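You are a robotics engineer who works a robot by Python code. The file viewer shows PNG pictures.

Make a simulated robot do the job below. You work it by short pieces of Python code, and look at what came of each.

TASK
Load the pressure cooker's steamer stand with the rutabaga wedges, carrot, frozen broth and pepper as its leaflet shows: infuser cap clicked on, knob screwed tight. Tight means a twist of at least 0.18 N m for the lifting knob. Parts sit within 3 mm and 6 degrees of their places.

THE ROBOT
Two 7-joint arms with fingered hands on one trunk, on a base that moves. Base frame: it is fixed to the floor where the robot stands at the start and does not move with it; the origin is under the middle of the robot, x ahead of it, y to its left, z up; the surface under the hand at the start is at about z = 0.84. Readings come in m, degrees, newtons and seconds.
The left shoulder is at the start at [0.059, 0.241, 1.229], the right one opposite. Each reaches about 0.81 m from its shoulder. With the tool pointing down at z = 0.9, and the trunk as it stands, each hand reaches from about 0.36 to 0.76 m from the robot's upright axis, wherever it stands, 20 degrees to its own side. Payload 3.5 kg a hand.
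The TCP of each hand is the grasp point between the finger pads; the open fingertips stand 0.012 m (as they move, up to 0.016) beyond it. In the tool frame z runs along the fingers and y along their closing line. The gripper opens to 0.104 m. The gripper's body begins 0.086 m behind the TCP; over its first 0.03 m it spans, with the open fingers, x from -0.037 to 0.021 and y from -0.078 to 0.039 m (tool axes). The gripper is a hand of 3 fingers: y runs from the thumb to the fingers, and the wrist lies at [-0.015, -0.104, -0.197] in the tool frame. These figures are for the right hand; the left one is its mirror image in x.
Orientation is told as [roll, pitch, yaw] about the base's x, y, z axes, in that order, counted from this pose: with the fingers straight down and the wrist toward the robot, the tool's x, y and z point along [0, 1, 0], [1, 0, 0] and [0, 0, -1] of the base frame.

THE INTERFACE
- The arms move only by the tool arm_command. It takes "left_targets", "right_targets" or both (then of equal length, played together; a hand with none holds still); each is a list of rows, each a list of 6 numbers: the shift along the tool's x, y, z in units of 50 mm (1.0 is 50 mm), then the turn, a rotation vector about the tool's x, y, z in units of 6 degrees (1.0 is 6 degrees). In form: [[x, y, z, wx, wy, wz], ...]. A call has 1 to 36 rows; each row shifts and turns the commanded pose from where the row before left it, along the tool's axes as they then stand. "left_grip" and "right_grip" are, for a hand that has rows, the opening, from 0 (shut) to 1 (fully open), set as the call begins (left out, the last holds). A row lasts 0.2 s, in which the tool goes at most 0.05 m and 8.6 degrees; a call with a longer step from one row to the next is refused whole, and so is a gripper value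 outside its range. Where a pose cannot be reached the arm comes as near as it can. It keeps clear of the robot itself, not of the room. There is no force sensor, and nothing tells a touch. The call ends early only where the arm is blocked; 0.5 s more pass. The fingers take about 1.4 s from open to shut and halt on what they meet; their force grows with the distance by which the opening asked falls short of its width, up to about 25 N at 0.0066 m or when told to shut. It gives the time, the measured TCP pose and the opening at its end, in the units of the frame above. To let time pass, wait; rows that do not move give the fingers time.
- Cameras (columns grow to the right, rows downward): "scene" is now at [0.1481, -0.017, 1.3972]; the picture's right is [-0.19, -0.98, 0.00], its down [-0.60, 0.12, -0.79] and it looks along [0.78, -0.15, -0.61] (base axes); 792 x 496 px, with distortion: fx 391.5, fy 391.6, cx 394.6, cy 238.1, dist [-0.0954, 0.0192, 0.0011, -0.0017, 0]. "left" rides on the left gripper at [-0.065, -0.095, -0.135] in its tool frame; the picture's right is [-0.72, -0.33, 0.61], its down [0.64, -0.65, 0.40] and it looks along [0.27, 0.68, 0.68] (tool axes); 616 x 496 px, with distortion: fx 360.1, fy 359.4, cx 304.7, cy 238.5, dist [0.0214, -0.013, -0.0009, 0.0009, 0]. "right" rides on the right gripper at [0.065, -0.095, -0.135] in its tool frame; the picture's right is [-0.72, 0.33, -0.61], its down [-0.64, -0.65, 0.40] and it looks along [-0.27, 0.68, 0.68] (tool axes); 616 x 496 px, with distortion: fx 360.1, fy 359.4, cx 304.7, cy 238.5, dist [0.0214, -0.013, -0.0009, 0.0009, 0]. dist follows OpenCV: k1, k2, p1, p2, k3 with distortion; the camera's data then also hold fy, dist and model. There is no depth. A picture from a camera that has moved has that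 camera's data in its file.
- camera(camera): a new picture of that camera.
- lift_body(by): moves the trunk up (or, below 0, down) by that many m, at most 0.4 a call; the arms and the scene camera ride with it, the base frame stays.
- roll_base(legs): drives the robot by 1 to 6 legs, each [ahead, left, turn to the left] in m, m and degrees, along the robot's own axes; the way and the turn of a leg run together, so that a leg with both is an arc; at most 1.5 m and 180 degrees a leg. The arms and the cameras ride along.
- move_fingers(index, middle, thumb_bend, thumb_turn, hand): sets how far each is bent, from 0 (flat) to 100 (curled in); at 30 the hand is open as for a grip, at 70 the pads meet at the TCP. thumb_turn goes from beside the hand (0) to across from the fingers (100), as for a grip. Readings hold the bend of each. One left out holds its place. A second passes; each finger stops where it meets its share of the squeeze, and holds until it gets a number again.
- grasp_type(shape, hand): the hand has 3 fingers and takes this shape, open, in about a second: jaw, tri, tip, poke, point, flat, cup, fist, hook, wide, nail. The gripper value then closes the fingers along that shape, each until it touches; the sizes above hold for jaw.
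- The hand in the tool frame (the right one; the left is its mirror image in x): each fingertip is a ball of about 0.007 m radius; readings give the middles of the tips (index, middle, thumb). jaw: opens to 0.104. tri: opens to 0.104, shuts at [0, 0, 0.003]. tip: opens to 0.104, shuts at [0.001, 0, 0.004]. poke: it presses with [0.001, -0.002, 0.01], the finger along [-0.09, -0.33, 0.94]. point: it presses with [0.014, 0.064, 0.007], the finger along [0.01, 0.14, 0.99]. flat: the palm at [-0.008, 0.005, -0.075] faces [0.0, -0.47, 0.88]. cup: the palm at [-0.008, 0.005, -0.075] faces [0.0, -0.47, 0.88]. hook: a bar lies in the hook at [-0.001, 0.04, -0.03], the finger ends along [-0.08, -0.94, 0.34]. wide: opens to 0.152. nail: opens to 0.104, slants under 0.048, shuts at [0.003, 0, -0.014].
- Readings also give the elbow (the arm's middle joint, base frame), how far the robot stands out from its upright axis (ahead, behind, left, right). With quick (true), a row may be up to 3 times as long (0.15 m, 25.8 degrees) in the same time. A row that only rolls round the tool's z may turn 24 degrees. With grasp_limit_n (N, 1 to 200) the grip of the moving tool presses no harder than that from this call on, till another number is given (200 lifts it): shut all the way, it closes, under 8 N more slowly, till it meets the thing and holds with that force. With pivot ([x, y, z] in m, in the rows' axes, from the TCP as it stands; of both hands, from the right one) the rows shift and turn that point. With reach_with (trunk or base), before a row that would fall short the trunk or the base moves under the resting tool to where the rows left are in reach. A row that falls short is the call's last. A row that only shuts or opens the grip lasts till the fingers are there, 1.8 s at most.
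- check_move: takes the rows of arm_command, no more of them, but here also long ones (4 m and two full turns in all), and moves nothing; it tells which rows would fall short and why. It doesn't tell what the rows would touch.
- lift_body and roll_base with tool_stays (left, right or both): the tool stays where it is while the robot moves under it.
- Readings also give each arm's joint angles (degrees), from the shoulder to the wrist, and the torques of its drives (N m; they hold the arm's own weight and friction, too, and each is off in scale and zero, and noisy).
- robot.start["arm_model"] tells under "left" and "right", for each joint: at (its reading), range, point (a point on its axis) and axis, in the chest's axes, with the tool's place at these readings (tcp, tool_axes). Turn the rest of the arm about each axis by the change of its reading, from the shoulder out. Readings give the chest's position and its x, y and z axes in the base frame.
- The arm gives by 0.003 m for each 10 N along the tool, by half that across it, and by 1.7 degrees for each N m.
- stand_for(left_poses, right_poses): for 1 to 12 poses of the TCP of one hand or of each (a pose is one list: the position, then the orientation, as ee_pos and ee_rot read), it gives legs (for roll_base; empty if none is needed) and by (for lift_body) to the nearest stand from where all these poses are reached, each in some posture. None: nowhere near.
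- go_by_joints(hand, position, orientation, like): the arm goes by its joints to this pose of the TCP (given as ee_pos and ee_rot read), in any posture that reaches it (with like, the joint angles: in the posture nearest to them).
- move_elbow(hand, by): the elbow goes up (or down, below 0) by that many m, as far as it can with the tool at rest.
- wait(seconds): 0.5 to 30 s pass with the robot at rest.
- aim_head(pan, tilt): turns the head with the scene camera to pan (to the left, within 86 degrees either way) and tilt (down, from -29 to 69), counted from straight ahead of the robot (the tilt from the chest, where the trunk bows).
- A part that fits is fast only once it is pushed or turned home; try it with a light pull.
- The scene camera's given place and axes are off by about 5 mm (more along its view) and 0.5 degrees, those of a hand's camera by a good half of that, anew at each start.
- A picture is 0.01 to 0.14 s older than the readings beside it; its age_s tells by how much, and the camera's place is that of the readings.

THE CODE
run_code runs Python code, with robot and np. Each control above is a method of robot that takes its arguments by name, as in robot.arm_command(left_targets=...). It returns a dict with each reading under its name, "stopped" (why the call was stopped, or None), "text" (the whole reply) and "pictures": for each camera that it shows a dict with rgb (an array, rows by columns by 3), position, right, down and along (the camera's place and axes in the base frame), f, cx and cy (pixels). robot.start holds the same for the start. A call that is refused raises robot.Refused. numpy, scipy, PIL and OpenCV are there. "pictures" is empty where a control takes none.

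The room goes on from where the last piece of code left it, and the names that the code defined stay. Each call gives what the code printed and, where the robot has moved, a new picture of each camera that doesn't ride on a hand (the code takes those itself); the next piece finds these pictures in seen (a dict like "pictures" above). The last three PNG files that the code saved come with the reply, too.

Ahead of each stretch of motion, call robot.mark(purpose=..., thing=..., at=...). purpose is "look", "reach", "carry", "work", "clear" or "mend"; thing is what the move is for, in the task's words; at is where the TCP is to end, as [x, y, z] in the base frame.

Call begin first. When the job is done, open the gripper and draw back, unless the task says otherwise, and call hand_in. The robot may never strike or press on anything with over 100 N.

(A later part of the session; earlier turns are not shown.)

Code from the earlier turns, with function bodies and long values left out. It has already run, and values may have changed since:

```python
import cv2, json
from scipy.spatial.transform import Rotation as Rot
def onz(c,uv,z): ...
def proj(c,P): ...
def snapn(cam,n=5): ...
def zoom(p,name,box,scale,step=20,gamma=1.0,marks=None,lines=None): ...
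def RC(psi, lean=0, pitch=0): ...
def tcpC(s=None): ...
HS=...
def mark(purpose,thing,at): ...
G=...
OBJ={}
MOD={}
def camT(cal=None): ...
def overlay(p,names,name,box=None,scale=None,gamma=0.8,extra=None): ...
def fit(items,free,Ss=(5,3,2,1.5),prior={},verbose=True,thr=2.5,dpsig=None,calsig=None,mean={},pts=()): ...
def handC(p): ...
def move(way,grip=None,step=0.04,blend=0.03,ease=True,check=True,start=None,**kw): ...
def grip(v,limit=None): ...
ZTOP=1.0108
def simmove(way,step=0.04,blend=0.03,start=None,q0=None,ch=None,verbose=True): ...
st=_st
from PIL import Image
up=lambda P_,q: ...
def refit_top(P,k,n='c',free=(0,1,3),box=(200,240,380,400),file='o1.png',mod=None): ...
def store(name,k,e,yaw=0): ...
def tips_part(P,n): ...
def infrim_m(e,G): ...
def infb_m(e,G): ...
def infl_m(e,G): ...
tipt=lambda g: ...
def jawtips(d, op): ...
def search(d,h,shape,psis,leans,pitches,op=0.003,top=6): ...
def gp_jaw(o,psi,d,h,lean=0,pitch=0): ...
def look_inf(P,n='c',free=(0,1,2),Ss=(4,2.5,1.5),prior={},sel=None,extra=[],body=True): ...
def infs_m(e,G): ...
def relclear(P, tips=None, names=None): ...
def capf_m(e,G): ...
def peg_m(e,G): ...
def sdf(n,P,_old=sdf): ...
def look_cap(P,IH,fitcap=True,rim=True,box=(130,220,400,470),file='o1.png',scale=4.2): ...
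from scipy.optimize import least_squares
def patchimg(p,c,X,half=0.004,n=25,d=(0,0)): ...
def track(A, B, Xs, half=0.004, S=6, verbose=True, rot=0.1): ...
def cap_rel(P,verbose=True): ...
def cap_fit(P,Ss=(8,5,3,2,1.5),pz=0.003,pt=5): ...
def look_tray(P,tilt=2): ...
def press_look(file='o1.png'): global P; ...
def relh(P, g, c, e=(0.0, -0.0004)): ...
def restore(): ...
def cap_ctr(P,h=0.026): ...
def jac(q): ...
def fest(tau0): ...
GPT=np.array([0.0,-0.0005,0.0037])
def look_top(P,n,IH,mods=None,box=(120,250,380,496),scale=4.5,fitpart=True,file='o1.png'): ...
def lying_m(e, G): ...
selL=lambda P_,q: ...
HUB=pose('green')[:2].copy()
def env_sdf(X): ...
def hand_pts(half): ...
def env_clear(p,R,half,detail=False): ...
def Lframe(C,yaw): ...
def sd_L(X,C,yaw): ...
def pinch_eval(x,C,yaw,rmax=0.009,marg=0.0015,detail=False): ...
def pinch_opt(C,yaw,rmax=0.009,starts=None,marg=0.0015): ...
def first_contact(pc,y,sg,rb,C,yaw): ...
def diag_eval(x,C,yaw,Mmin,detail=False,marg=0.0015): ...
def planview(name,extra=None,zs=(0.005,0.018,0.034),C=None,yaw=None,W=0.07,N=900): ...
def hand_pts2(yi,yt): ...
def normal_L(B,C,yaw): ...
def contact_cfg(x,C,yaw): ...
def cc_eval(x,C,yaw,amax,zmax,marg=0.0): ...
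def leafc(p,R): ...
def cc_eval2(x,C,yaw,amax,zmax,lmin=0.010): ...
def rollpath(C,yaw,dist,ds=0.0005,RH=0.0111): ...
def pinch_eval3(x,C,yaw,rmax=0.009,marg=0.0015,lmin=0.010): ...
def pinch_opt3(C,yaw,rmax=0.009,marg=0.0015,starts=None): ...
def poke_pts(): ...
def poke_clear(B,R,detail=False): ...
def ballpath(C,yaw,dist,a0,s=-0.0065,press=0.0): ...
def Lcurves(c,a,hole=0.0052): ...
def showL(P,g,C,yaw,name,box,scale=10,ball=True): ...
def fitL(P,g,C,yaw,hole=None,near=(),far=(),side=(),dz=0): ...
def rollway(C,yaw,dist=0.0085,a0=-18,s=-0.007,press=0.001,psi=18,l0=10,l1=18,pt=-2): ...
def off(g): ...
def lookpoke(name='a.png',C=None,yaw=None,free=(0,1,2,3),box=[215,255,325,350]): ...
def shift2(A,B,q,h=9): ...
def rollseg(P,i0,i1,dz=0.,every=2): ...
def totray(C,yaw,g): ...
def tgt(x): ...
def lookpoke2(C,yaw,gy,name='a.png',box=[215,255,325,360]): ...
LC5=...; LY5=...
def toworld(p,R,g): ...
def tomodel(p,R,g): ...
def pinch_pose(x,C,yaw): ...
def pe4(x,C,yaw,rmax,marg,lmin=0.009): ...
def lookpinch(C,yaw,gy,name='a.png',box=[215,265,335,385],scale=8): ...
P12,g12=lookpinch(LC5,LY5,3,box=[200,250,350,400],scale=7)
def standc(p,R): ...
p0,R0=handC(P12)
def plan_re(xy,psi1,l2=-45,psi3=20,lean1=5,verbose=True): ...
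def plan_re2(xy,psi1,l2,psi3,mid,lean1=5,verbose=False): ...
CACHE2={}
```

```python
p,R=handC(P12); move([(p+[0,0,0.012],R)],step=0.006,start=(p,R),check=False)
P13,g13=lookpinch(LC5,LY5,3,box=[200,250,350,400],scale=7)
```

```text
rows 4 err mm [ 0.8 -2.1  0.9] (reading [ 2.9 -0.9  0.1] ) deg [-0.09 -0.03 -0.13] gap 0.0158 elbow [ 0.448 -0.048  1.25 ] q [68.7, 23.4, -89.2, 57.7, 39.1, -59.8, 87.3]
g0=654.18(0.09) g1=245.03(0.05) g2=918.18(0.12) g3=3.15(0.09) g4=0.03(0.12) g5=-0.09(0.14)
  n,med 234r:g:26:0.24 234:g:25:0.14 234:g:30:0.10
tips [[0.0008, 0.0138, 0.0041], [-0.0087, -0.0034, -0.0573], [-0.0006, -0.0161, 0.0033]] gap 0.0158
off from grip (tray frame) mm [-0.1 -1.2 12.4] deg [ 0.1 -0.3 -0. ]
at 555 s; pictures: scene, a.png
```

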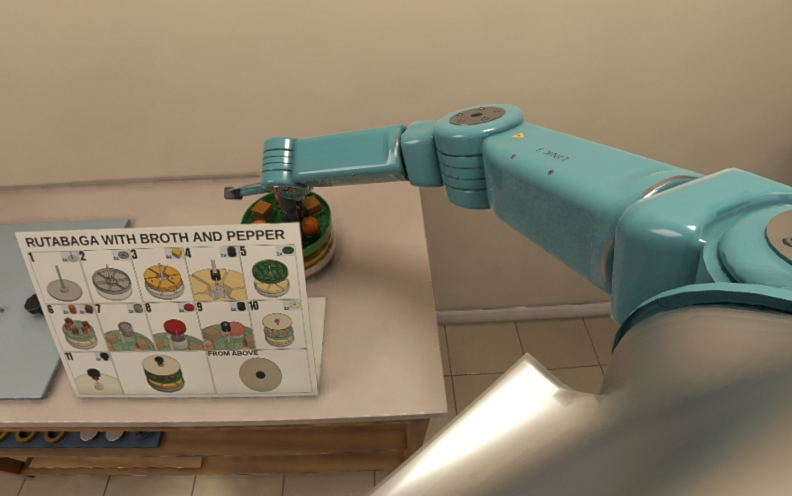

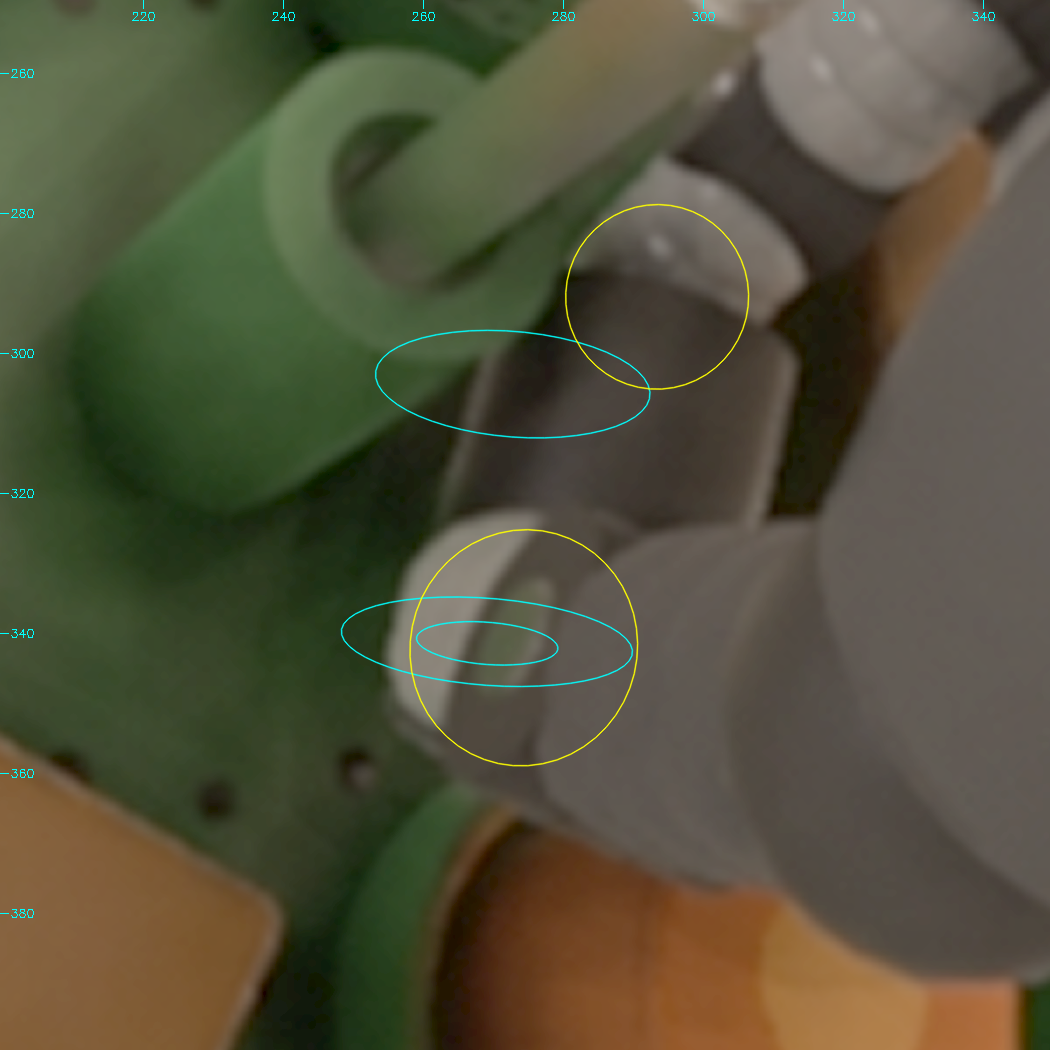

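```python
def edges_side(P,segs,w=5):
    g=cv2.GaussianBlur(P['rgb'].astype(np.float32),(0,0),0.6); f=g[...,0]-g[...,1]; out=[]
    from scipy.ndimage import map_coordinates
    for q,sg in segs:
        xs=np.arange(-w,w+.01,0.1); v=map_coordinates(f,[np.full_like(xs,q[1]),q[0]+xs],order=3); d=np.gradient(v)*sg; out.append((q[0]+xs[d.argmax()],q[1]))
    return out
def fitT(P,side,far=(),near=(),x0=None,prior=(1e3,1e3,1e3,30,30)):
    cam=camT(); 
    def geo(x):
        c=x[:3]*1e-3; a=Rot.from_euler('zx',[x[3],x[4]],degrees=True).apply([0,1,0]); return c,a
    def res(x):
        c,a=geo(x); n=np.cross(a,[0,0,1]); n/=np.linalg.norm(n); z=np.cross(n,a); t=np.linspace(0,2*np.pi,720)[:,None]; ring=np.cos(t)*n+np.sin(t)*z; r=[]
        for pts,s in((near,-0.01),(far,0.01)):
            Q=proj(cam,c+s*a+0.0108*ring)
            for q in pts:
                i=np.argmin(np.linalg.norm(Q-q,axis=1)); T=Q[(i+1)%719]-Q[i-1]; T/=np.linalg.norm(T); d=np.array(q)-Q[i]; r.append(T[0]*d[1]-T[1]*d[0])
        for q in side:
            d=np.ravel(onz(cam,np.array(q,float),0.0))-cam['position']; m=np.cross(d,a); m/=np.linalg.norm(m); r.append((abs((cam['position']-c)@m)-0.011)*2000)
        return np.r_[r,(x-x0)/np.array(prior)*0.4]
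    x0=np.array(x0,float); o=least_squares(res,x0,jac='3-point'); print('in tool',o.x.round(1),'res',o.fun.round(1)); return geo(o.x)
for PP in(P12,P13):
    sd=edges_side(PP,[((267.5,306),1),((265.5,312),1),((263.5,319),1),((313,305),-1),((311.5,312),-1),((309.5,321),-1)]); print(np.round(sd,1).tolist())
c_,a_=fitT(P13,sd,far=[(285,288.3),(297,290.5),(308,296)],x0=[-3,0,8,0,0],prior=(3,3,2,10,4))
zoom(P13,'a.png',[245,270,335,360],11,gamma=0.5);
```

```text
[[266.4, 306.0], [263.6, 312.0], [266.4, 319.0], [313.8, 305.0], [311.8, 312.0], [310.1, 321.0]]
[[266.0, 306.0], [265.7, 312.0], [265.2, 319.0], [313.0, 305.0], [311.3, 312.0], [309.0, 321.0]]
in tool [ -2.   -0.6   4.2 -12.6  -1.9] res [ 0.2 -0.1 -0.2  1.4  0.1 -1.1  0.7  0.3 -0.4  0.1 -0.1 -0.8 -0.5 -0.2]
at 555 s; pictures: a.png
```

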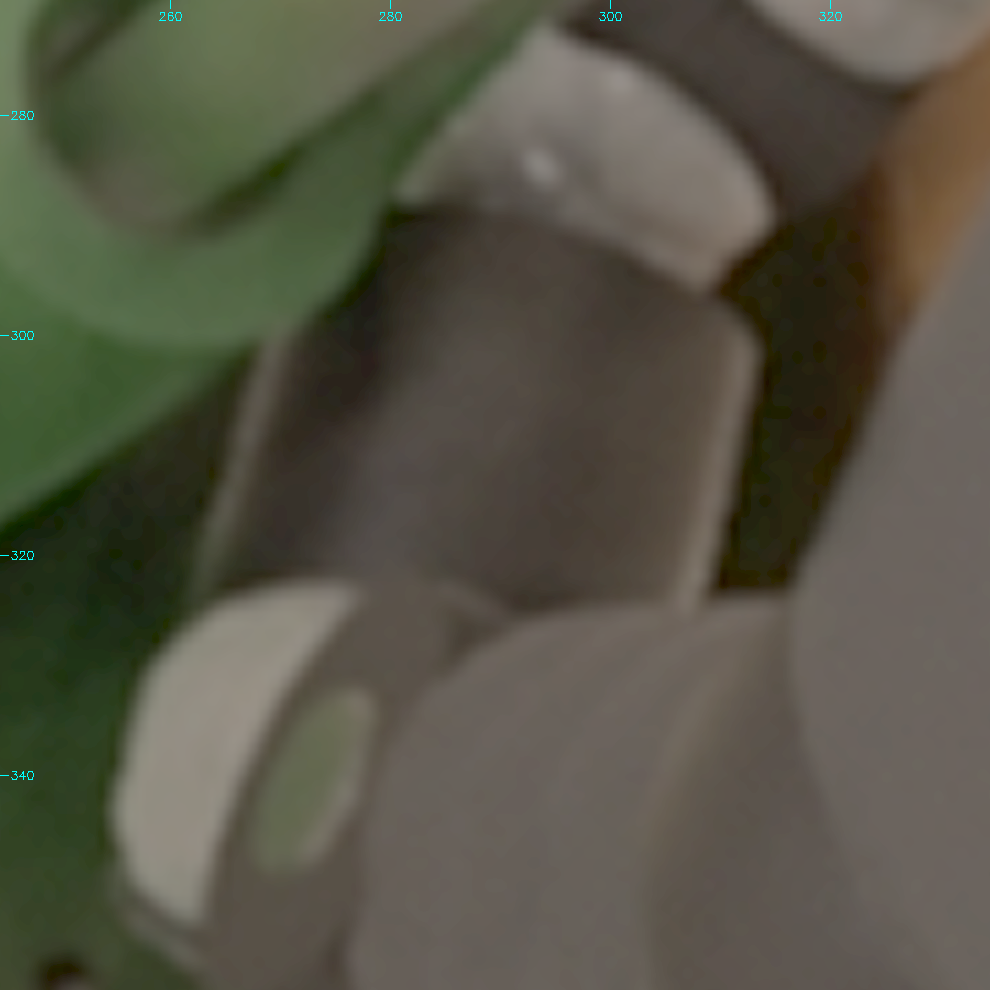

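```python
CT=np.array([-0.002,-0.0006,0.0055]); R1=RC(-12,5,0); cP=np.array([0.65,0.07,0.8417+0.011]); p1=cP-R1@CT
p,R=handC(P13)
way=[(p+[0,-0.002,0.05],R),(np.r_[p[:2]+[0,-0.075],p[2]+0.06],RC(-4,8,2)),(p1+[0,0,0.12],R1),(p1+[0,0,0.006],R1)]
s=simmove(way,step=0.025,start=(p,R)); print([round(env_clear(*tomodel(p_+R_@np.array([0,0,0.008]),R_,g13),0.009),0) for p_,R_ in s['poses']]); print([standc(*x)[0] for x in s['poses']])
```

```text
sim q [ 57.  40. -92.  70.  26. -58. 110.] err 0.0001 margin 43 (j6) leaf 0.014 wall 0.186 q2max 49 dq 5 elb [ 0.44 -0.15  1.21]
[np.float64(3.0), np.float64(7.0), np.float64(16.0), np.float64(28.0), np.float64(38.0), np.float64(44.0), np.float64(53.0), np.float64(55.0), np.float64(47.0), np.float64(31.0), np.float64(10.0), np.float64(-15.0), np.float64(-40.0), np.float64(-64.0), np.float64(-75.0)]
[np.float64(0.006), np.float64(0.018), np.float64(0.022), np.float64(0.036), np.float64(0.056), np.float64(0.064), np.float64(0.066), np.float64(0.069), np.float64(0.076), np.float64(0.08), np.float64(0.076), np.float64(0.068), np.float64(0.064), np.float64(0.048), np.float64(0.039)]
at 555 s; pictures: none, as the robot has not moved
```

```python
mark('mend','second spacer',p1)
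move(way,step=0.025,start=(p,R),check=False)
P14=snapn('right',4); Image.fromarray(P14['rgb']).resize((1232,992),Image.BICUBIC).save('b.png'); zoom(P14,'a.png',[225,260,345,380],8,gamma=0.7); print(st['right_fingertips'])
```

```text
rows 14 err mm [-2.3  0.1  0.5] (reading [-0.9  1.7  0. ] ) deg [-0.26  0.34  0.15] gap 0.0162 elbow [ 0.445 -0.149  1.216] q [57.1, 39.6, -92.4, 69.9, 27.0, -57.7, 109.2]
[[0.0008, 0.0138, 0.0041], [-0.0087, -0.0034, -0.0573], [0.001, -0.0163, 0.003]]
at 558 s; pictures: scene, b.png, a.png
```

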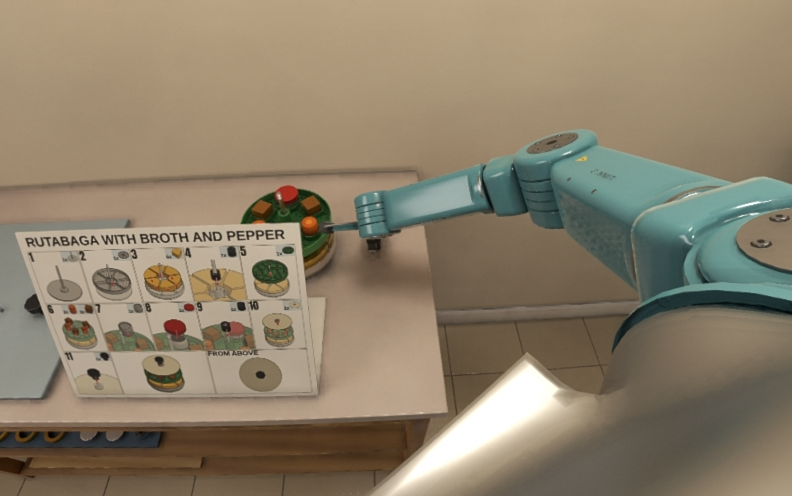

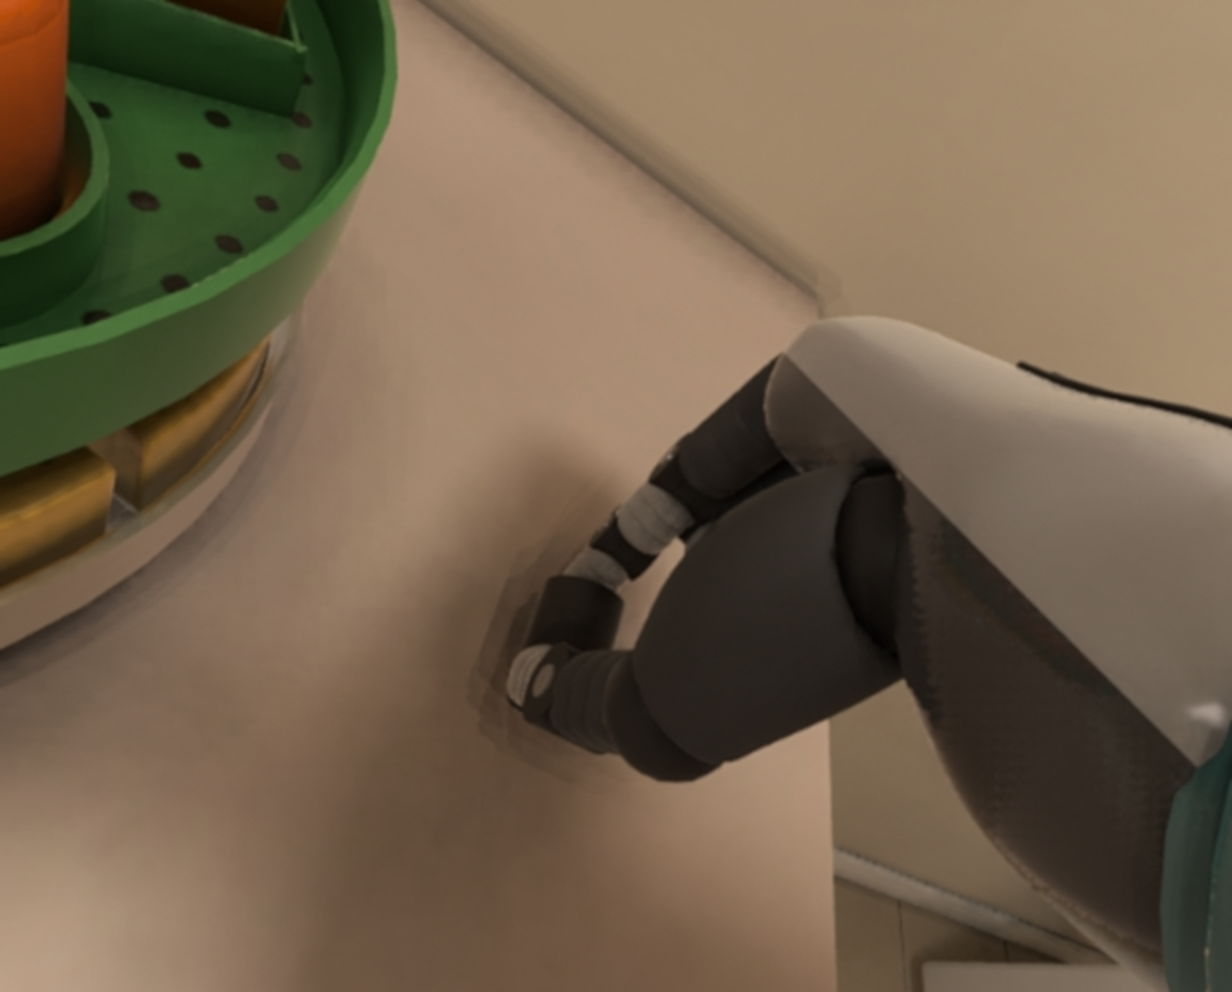

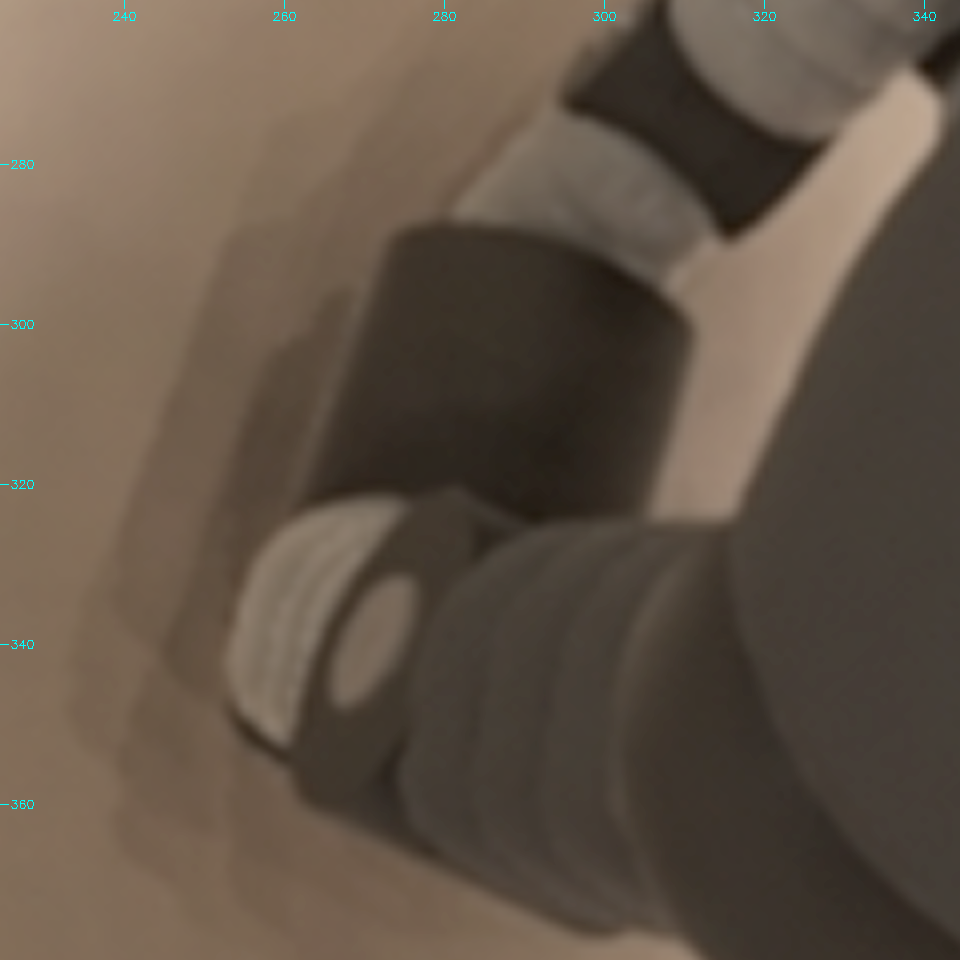

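```python
c_,a_=fitT(P14,[(271.3,293),(266.5,306),(262.3,319),(310.8,304),(308.2,314),(305.8,323)],far=[(275,288),(280,287.2),(290,288.4),(300,292),(308,296.8)],x0=[-1,0,5,-5,0],prior=(3,3,2,10,4))
p,R=handC(P14); cW=p+R@c_; aW=R@a_; print(cW.round(4),aW.round(3),'bottom above table mm',(cW[2]-0.011-0.8417)*1000)
```

```text
in tool [ -3.1   3.3   9.3 -10.1  -5.2] res [ 0.4  0.2 -0.2 -0.4  0.1 -0.5 -0.1 -0.4 -0.3 -0.2 -0.3 -0.3  0.4  0.9 -0.2 -0.5]
[0.6513 0.0684 0.8552] [ 0.994 -0.038  0.099] bottom above table mm 2.5469755924523163
at 558 s; pictures: none, as the robot has not moved
```

```python
tau0=np.array(st['right_joint torques'])
move([(p+[0,0,-0.0078],R)],step=0.004,start=(p,R),check=False)
P15=snapn('right',4); zoom(P15,'a.png',[225,260,345,380],8,gamma=0.7); print(st['right_fingertips'],fest(tau0).round(1),handC(P15)[0])
```

```text
rows 3 err mm [ 1.1  0.2 -0.1] (reading [ 3.   2.4 -1. ] ) deg [ 0.01  0.04 -0.09] gap 0.015 elbow [ 0.441 -0.143  1.209] q [56.4, 38.5, -92.3, 67.6, 26.7, -56.4, 109.1]
[[0.0008, 0.0138, 0.0041], [-0.0087, -0.0034, -0.0573], [0.0014, -0.015, 0.0033]] [-1.  -0.8 -1. ] [0.6497 0.0716 0.857 ]
at 559 s; pictures: scene, a.png
```

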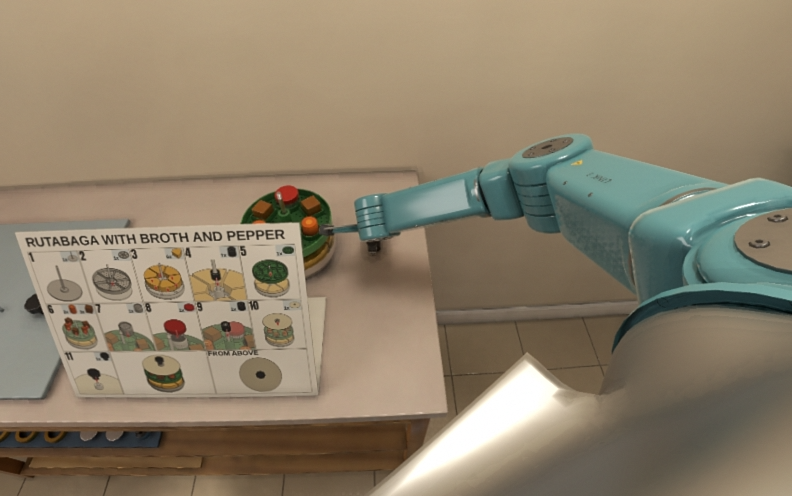

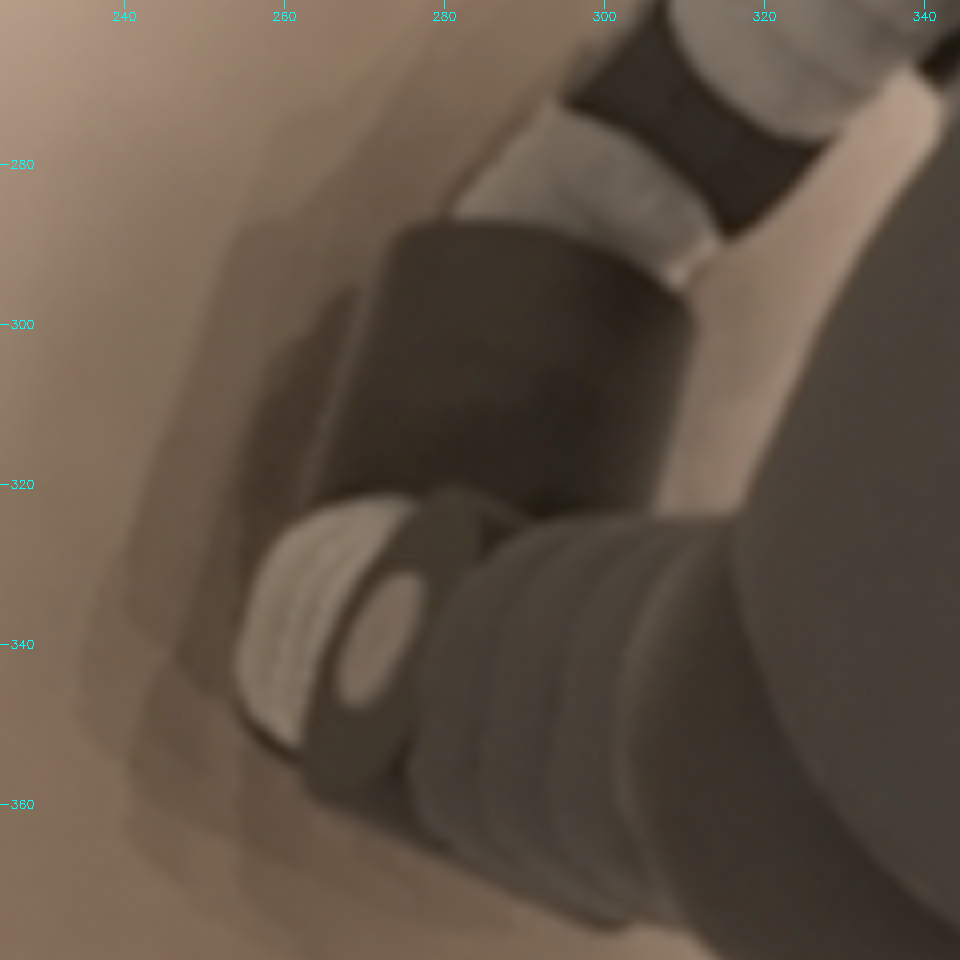

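```python
grip(0.36)
P16=snapn('right',4); zoom(P16,'a.png',[215,250,355,390],7,gamma=0.7);
```

```text
gap 0.0361 bend [55.0, 93.0, 56.0, 100.0] tips [[0.001, 0.0258, 0.003], [-0.0091, -0.0036, -0.0475], [0.001, -0.0261, 0.0024]]
at 560 s; pictures: scene, a.png
```

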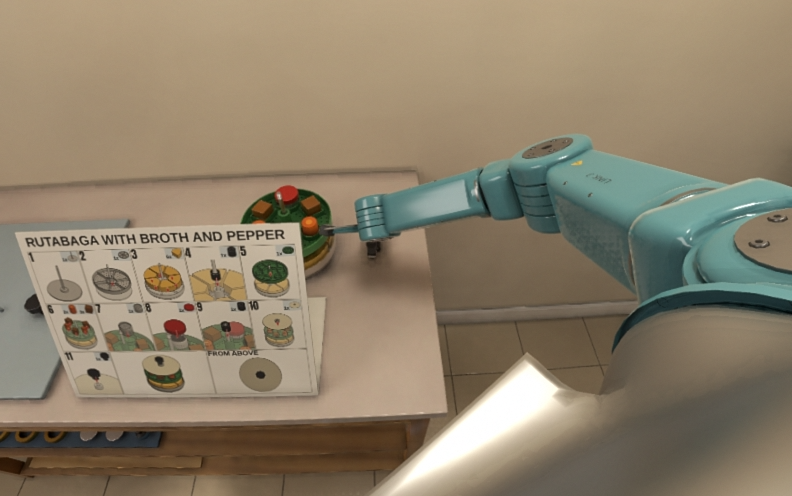

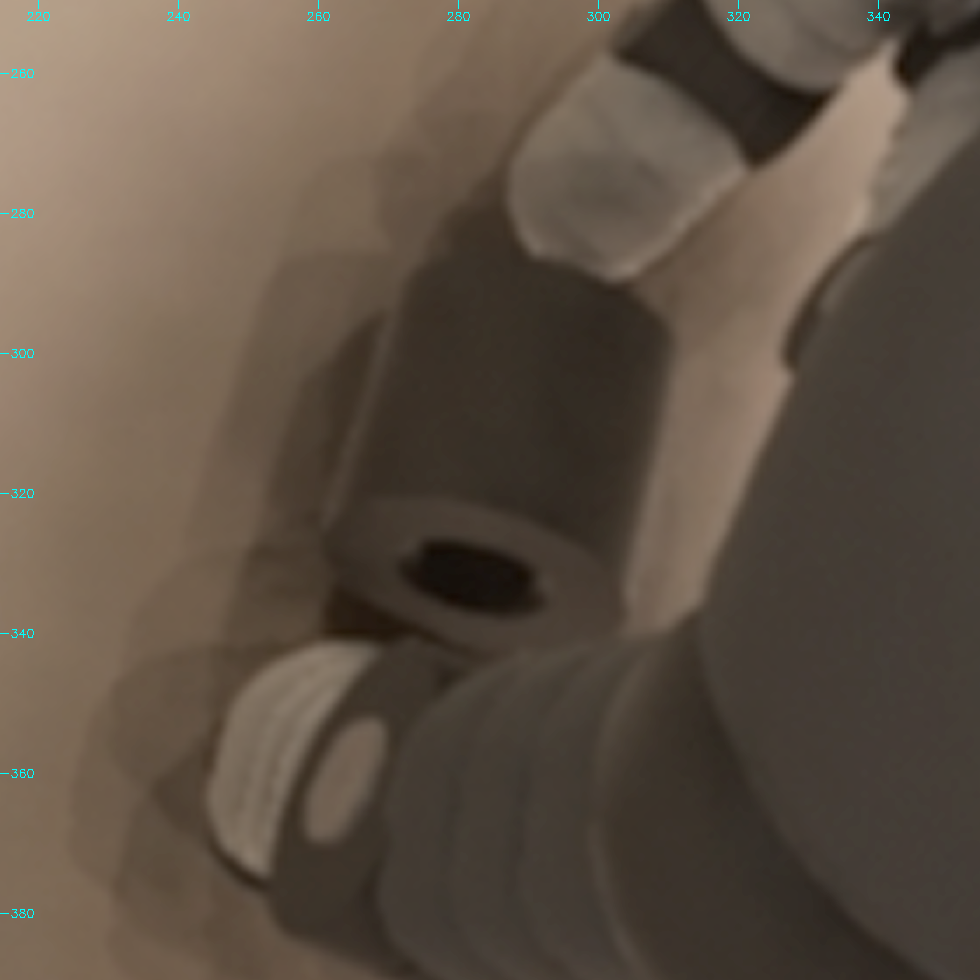

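```python
gT=[0.65,0.07,0.8417-0.003]
LC7,LY7=fitL(P16,gT,np.array([0.,0.]),-5,hole=np.array([282.3,332.]),near=[(272,320.8),(283,321),(295,326),(261,327),(270,337.5)],far=[(291,286.5),(300,289.3),(306,292.5)],side=[(268.5,303),(263,318),(309,305),(305,326)])
showL(P16,gT,LC7,LY7,'a.png',[235,260,335,360],10)
SPC=np.r_[np.array(gT[:2])+LC7,0.8524]; print(SPC,LY7)
print({k:np.round(v,4).tolist() for k,v in OBJ.items() if k in('stand','steel','tray','st','green','rod','w1','lid','knob')},list(OBJ))
```

```text
L [-0.3  1.6 -2.5] res [-0.5  0.3 -0.3 -1.3 -0.7  0.6  0.   1.3  1.3  0.8 -1.1 -0.3 -1.4 -0.9]
[0.6497 0.0716 0.8524] -2.4507713619652716
{'st': [0.4626, 0.9997, nan, 3.1942], 'lid': [0.666, 1.1602, nan, 0.0], 'stand': [0.6549, 0.2453, 0.8409, 0.0, 0.0, 0.0], 'tray': [0.6552, 0.2451, 0.8588, 128.8, 0.0, 0.0], 'knob': [0.5154, 0.7341, nan, 0.0], 'green': [0.655, 0.2448, 0.9178, 8.5, 0.0, 0.0]} ['A', 'B', 'C', 'D', 'E', 'F', 'st', 'gt', 'lid', 'k1', 'k2', 'p1', 'p2', 'cap', 'inf', 'c1', 'c2', 'c3', 'st7', 'st8', 'st_old', 't', 'stand', 'u', 'tray', 'q0', 'q1', 'q2', 'q3', 'q4', 'knob', 'w', 's', 's0', 's1', 'g', 'g0', 'g1', 'g2', 'g3', 'g4', 'g5', 'gs', 'us', 'rs', 'green', 'c', 'ca', 'cb', 'da', 'db', 'ia', 'ib', 'gI0', 'cp66', 'cp97', 'cp54', 'cp111', 'peg', 'gI1', 'i', 'L']
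at 560 s; pictures: a.png
```

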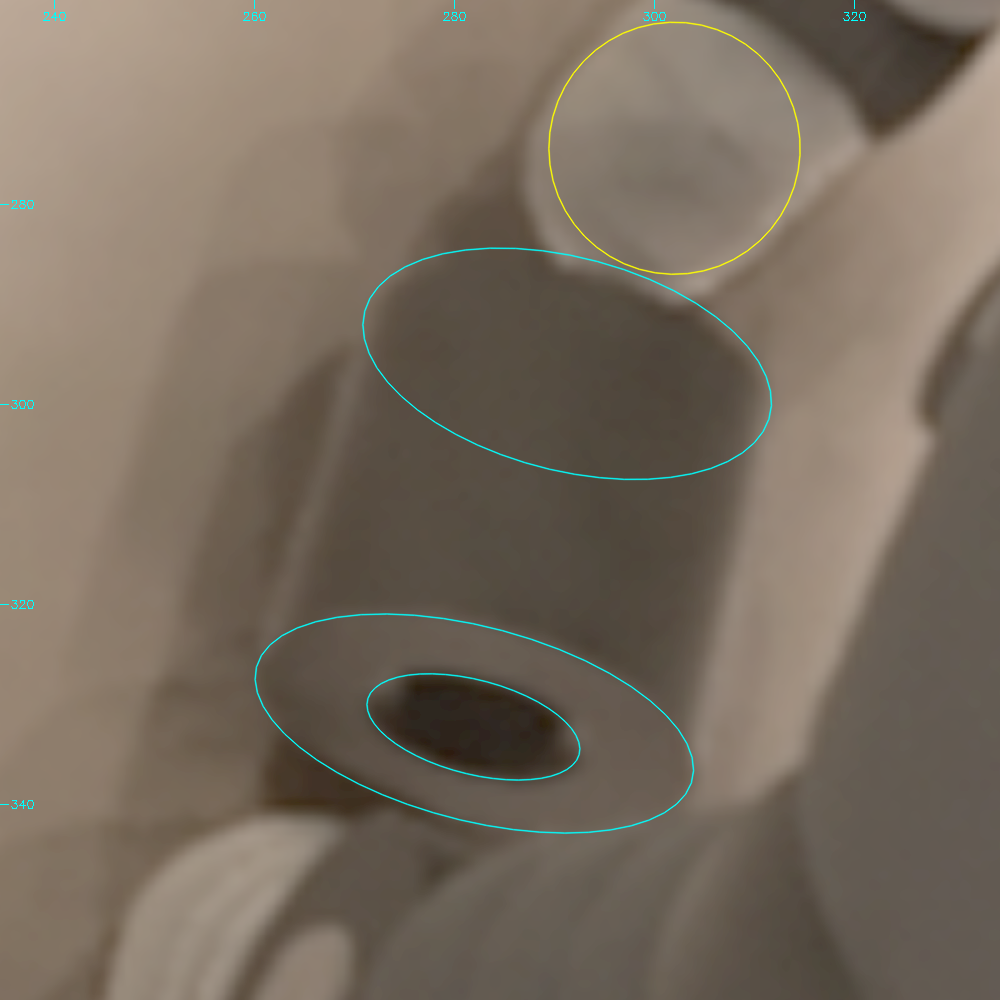

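```python
def rimpose(g,th,z=0.0172,lean=-10):
    R=RC(th-180,lean,0); c=np.array(g[:3])+[0.0885*np.cos(np.radians(th)),0.0885*np.sin(np.radians(th)),z]; return c-R@GPT,R
gN=[0.6548,0.245,0.9177,3.15]; TH=272.
pr,Rr=rimpose(gN,TH); p,R=handC(P16)
pm,Rm=tomodel(pr,Rr,gN); print(env_clear(pm,Rm,0.011,True),env_clear(pm,Rm,0.001,True))
way=[(p+[0,0,0.05],R),(np.r_[0.655,0.095,0.965],RC(40,-3,0)),(pr+[0,-0.008,0.05],Rr),(pr+[0,0,0.022],Rr)]
s=simmove(way,step=0.025,start=(p,R)); print([float(standc(*x)[0]) for x in s['poses']]); print([round(min(v for v,k,n in env_clear(*tomodel(p_,R_,gN),0.018 if i<4 else 0.011,True)+[(99,0,0)] if n!='floor')) for i,(p_,R_) in enumerate(s['poses'])])
R2=RC(LY7+90,-45,0); p2=SPC-R2@GPT; pr2,Rr2=rimpose(gN,TH+5.4)
s1=simmove([(pr,Rr),(pr2,Rr2)],start=way[-1],q0=s['q'])
w2=[(pr2+[0,0,0.03],Rr2),(np.r_[p2[:2]+[-0.005,0.0],0.97],RC(90,-28,0)),(p2+[-0.015,0,0.03],R2),(p2,R2)]
s2=simmove(w2,step=0.025,start=(pr2,Rr2),q0=s1['q']); print([standc(*x) for x in s2['poses']][-8:])
```

```text
[(-0.9, 'index', 'k2'), (4.6, 'index', 'walls'), (6.9, 'index', 'floor'), (7.2, 'thumb', 'floor'), (9.0, 'thumb', 'rim')] [(-1.0, 'thumb', 'rim'), (0.5, 'index', 'rim'), (4.2, 'index', 'k2'), (6.9, 'index', 'floor'), (7.2, 'thumb', 'floor')]
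sim q [ 71.  41. -94.  58. 113. -35. -60.] err 0.0001 margin 36 (j3) leaf 0.045 wall 0.189 q2max 52 dq 11 elb [ 0.47 -0.14  1.27]
[0.033, 0.043, 0.063, 0.064, 0.063, 0.058, 0.053, 0.048, 0.044, 0.04, 0.037, 0.034, 0.032, 0.031, 0.031, 0.03, 0.029, 0.028, 0.028, 0.029, 0.03, 0.032, 0.034, 0.036, 0.037, 0.038, 0.034, 0.03, 0.022, 0.015]
[60, 66, 70, 71, 71, 69, 65, 62, 58, 56, 53, 51, 49, 48, 47, 46, 43, 40, 37, 35, 34, 33, 33, 33, 34, 36, 35, 33, 19, 10]
sim q [ 67.  35. -87.  44. 120. -42. -78.] err 0.0000 margin 41 (j4) leaf 0.117 wall 0.180 q2max 40 dq 9 elb [ 0.46 -0.11  1.25]
sim q [ 29.  46. -62.  74. -17. -16.  22.] err 0.0000 margin 39 (j3) leaf 0.126 wall 0.180 q2max 61 dq 22 elb [ 0.39 -0.22  1.16]
[(np.float64(0.029), np.float64(0.138)), (np.float64(0.029), np.float64(0.128)), (np.float64(0.024), np.float64(0.11)), (np.float64(0.021), np.float64(0.089)), (np.float64(0.022), np.float64(0.068)), (np.float64(0.023), np.float64(0.046)), (np.float64(0.02), np.float64(0.026)), (np.float64(0.019), np.float64(0.017))]
at 560 s; pictures: none, as the robot has not moved
```

```python
def env2(p,R,half,skip=('ghub','floor')):
    S,lab=hand_pts(half); X=p+S[:,:3]@R.T; E=env_sdf(X); return min((round(float((v-S[:,3])[lab==k].min()*1000),1),k,n) for n,v in E.items() if n not in skip for k in('index','thumb','middle','body'))
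for psi in(-15,-5,5,15,30):
    print(psi,[ (l,env2(*tomodel(np.r_[gN[:2],0.9535]-RC(psi,l)@GPT,RC(psi,l),gN),0.0155)) for l in(45,35,25)])
p,R=handC(P16)
way=[(p+[0,0,0.045],R),(p2+[-0.02,0,0.05],RC(60,-35,0)),(p2+[-0.012,0,0.022],R2)]
s=simmove(way,step=0.025,start=(p,R)); print([standc(*x) for x in s['poses']][::3]); s2=simmove([(p2,R2)],start=way[-1],q0=s['q'])
```

```text
-15 [(45, (3.4, 'index', 'cap')), (35, (2.9, 'index', 'cap')), (25, (2.3, 'index', 'cap'))]
-5 [(45, (0.7, 'index', 'cap')), (35, (0.5, 'index', 'cap')), (25, (0.3, 'index', 'cap'))]
5 [(45, (-0.9, 'index', 'cap')), (35, (-0.6, 'index', 'cap')), (25, (-0.5, 'index', 'cap'))]
15 [(45, (-1.3, 'index', 'cap')), (35, (-0.6, 'index', 'cap')), (25, (-0.0, 'index', 'cap'))]
30 [(45, (0.1, 'index', 'cap')), (35, (1.5, 'index', 'cap')), (25, (2.7, 'index', 'cap'))]
sim q [  62.   50. -115.   83.  -33.  -31.   70.] err 0.0001 margin 30 (j3) leaf 0.041 wall 0.192 q2max 50 dq 6 elb [ 0.45 -0.2   1.24]
[(np.float64(0.033), np.float64(0.029)), (np.float64(0.065), np.float64(0.074)), (np.float64(0.055), np.float64(0.077)), (np.float64(0.043), np.float64(0.079)), (np.float64(0.032), np.float64(0.079)), (np.float64(0.022), np.float64(0.078)), (np.float64(0.016), np.float64(0.075)), (np.float64(0.013), np.float64(0.071)), (np.float64(0.014), np.float64(0.06)), (np.float64(0.019), np.float64(0.046))]
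sim q [  58.   47. -112.   74.  -40.  -27.   76.] err 0.0000 margin 32 (j3) leaf 0.138 wall 0.218 q2max 50 dq 4 elb [ 0.44 -0.19  1.22]
at 560 s; pictures: none, as the robot has not moved
```

```python
mark('mend','second spacer',p2)
move(way,step=0.025,start=(p,R))
P17=snapn('right',4); Image.fromarray(P17['rgb']).resize((1232,992),Image.BICUBIC).save('b.png'); showL(P17,gT,LC7,LY7,'a.png',[200,250,350,400],7); print(st['right_fingertips'])
```

```text
rows 29 err mm [0.7 1.5 3.6] (reading [ 0.8  0.2 -0. ] ) deg [ 0.1   0.07 -0.17] gap 0.0374 elbow [ 0.449 -0.2    1.242] q [62.3, 50.0, -114.9, 82.5, -33.0, -30.7, 69.5]
[[0.001, 0.0258, 0.003], [-0.0091, -0.0036, -0.0475], [0.0002, -0.027, 0.0027]]
at 566 s; pictures: scene, b.png, a.png
```

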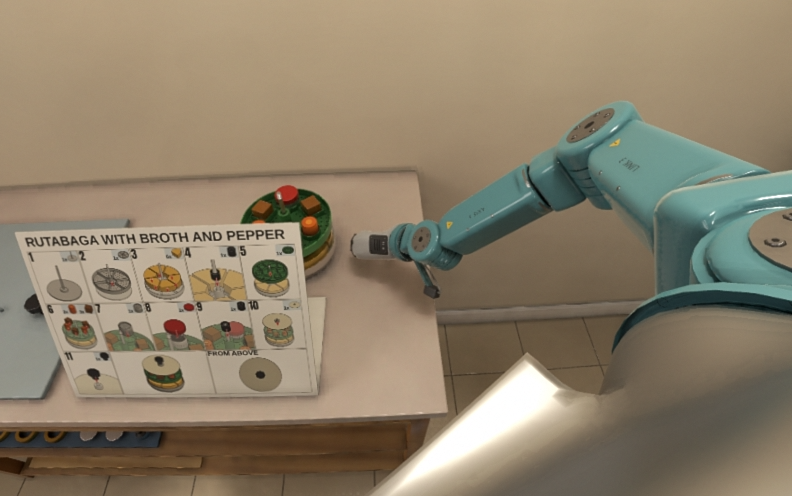

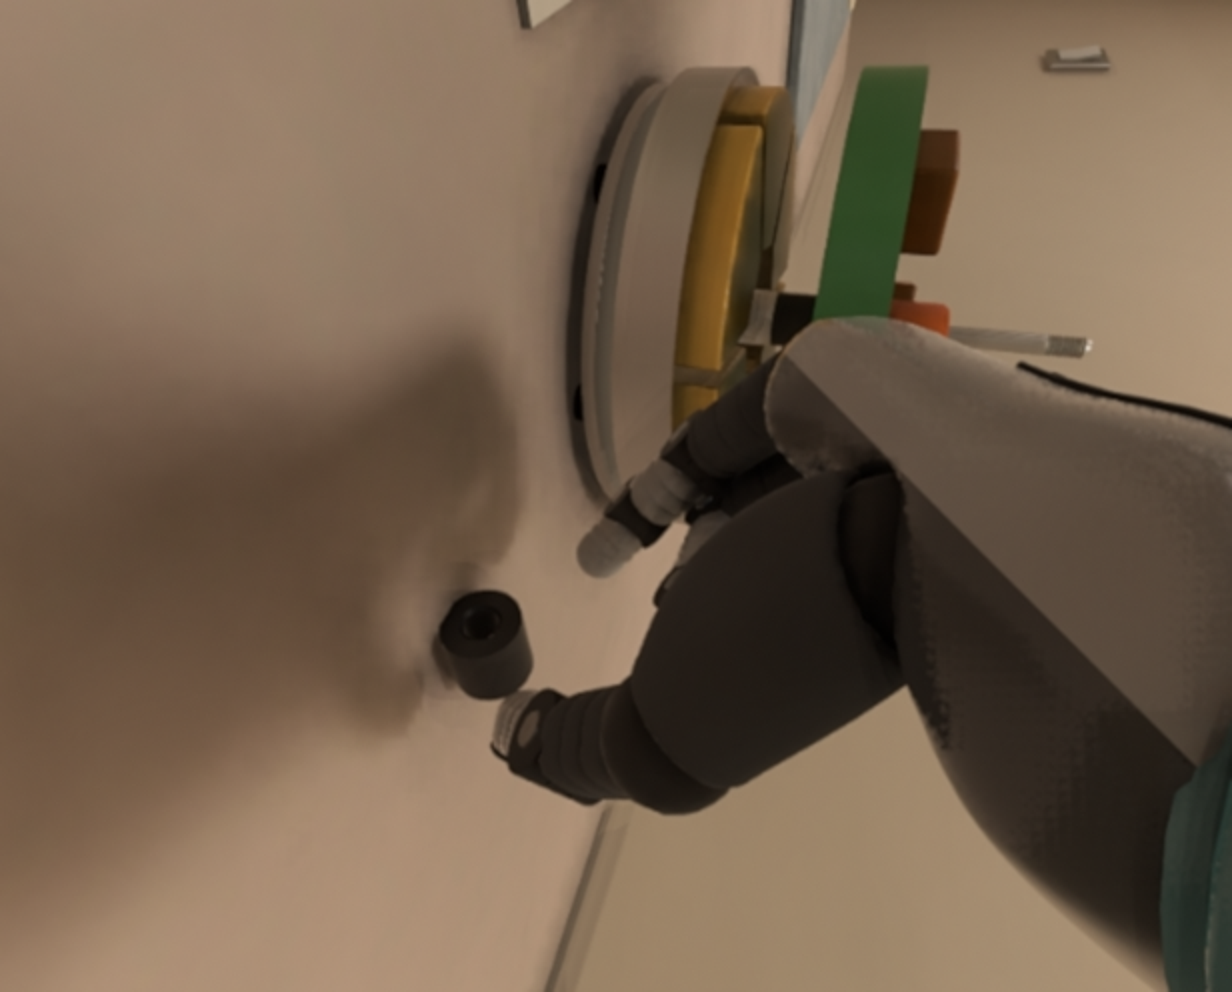

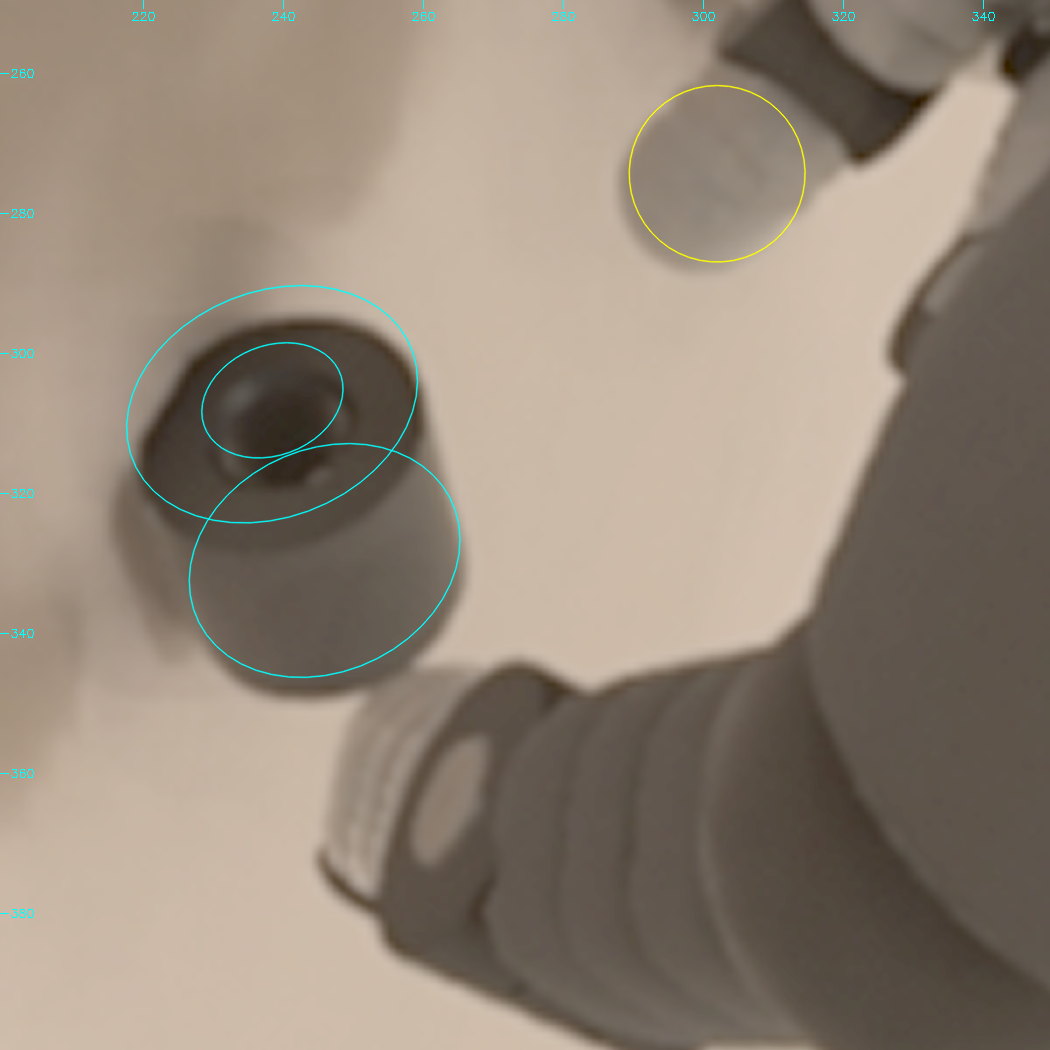

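```python
print(MOD.get('L'))
def fitLy(P,x0,sig=0.0015,sel=None,name='a.png',box=[200,250,350,400],scale=7,free=(0,1,2,3)):
    OBJ['L']=[*x0[:2],x0[2]-G['p_r'],x0[3],0.,0.]; m={('L',i):OBJ['L'][i] for i in range(4)}
    fit([(P,'L',lying_m,sel)],[('L',i) for i in free],Ss=(6,4,2.5,1.5),prior={('L',0):sig,('L',1):sig,('L',2):sig,('L',3):4},mean=m)
    overlay(P,[('L',lying_m)],name,box=box,scale=scale,gamma=0.55); o=OBJ['L']; c=np.array([o[0],o[1],o[2]+G['p_r']]); p,R=handC(P)
    print('c',c.round(4),'yaw %.1f'%o[3],'minus pinch (world)',((c-p-R@GPT)*1000).round(1),'in tool',(R.T@(c-p)*1000).round(1)); return c,o[3]
c17,y17=fitLy(P17,np.r_[SPC,LY7])
c17b,_=fitLy(P17,np.r_[SPC,LY7],sig=0.01,name=None)
print(SPC,handC(P17)[0],tcpC()[0])
```

```text
<function lying_m at 0x7f87708a8540>
L0=653.13(0.81) L1=71.38(0.45) L2=841.69(0.40) L3=-2.00(1.20)
  n,med 238:L:29:0.23
c [0.6531 0.0714 0.8524] yaw -2.0 minus pinch (world) [ 14.8  -1.8 -25.6] in tool [ 7.6 -1.6 32.3]
L0=655.30(0.97) L1=72.56(0.53) L2=840.70(0.48) L3=-2.86(1.13)
  n,med 238:L:30:0.11
c [0.6553 0.0726 0.8514] yaw -2.9 minus pinch (world) [ 16.9  -0.6 -26.6] in tool [ 6.8 -0.3 34.5]
[0.6497 0.0716 0.8524] [0.6358 0.0738 0.8806] [0.6359 0.0725 0.877 ]
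at 566 s; pictures: a.png
```

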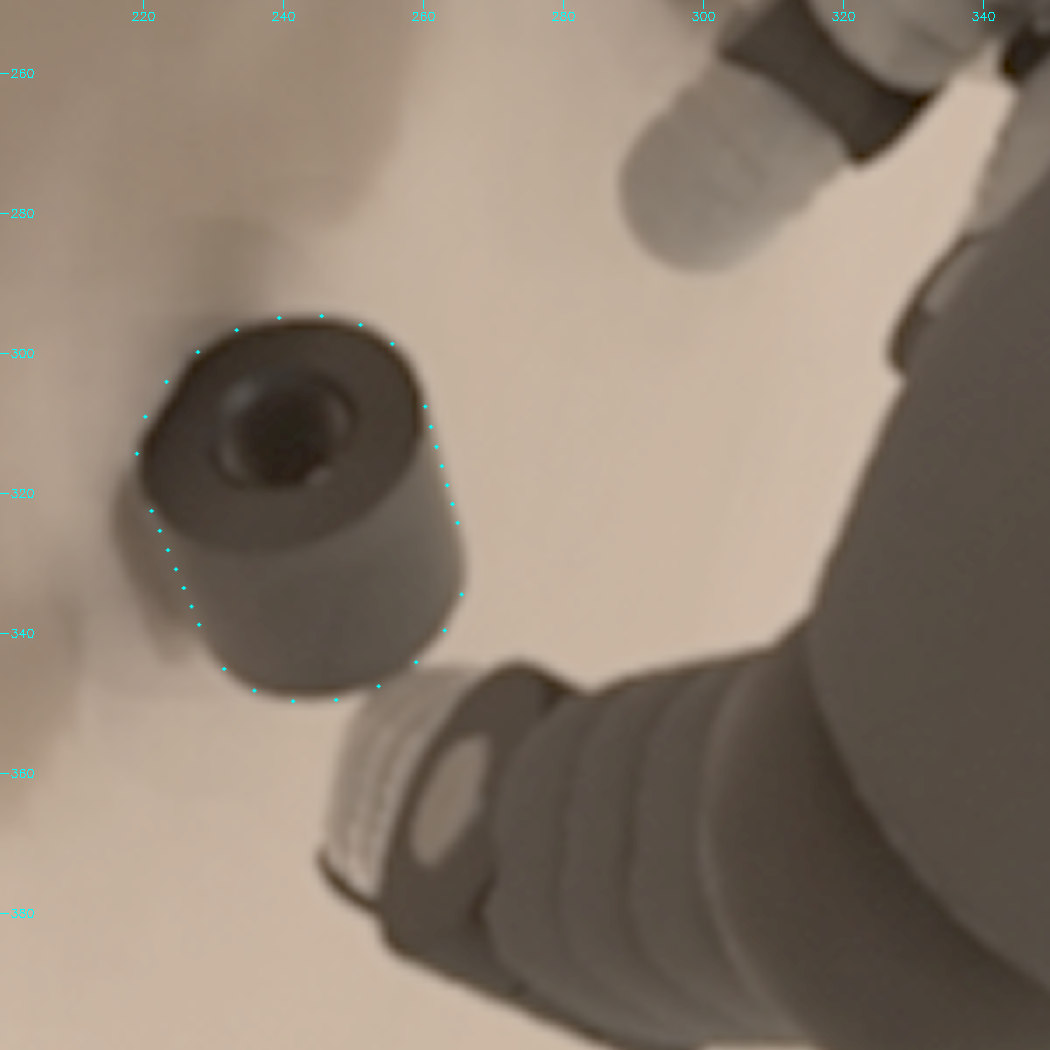

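```python
cS=(c17+c17b)/2; R2=RC(-2.4+90,-45,0); p2=cS+[-0.0015,0,0.0017]-R2@GPT
p,R=handC(P17); move([(p2+[-0.004,0,0.010],R2),(p2+[0,0,0.003],R2)],step=0.008,blend=0.004,start=(p,R))
P18=snapn('right',4); showL(P18,np.r_[cS[:2],cS[2]-0.0137],np.zeros(2),-2.4,'b.png',[225,250,355,390],7); print(st['right_fingertips'])
```

```text
rows 5 err mm [ 1.5  1.3 -2.3] (reading [ 0.6 -0.5 -2.4] ) deg [0.15 0.05 0.1 ] gap 0.0374 elbow [ 0.439 -0.183  1.225] q [57.7, 46.7, -110.8, 72.9, -40.8, -25.9, 76.1]
[[0.001, 0.0258, 0.003], [-0.0091, -0.0036, -0.0475], [0.0002, -0.027, 0.0027]]
at 568 s; pictures: scene, b.png
```

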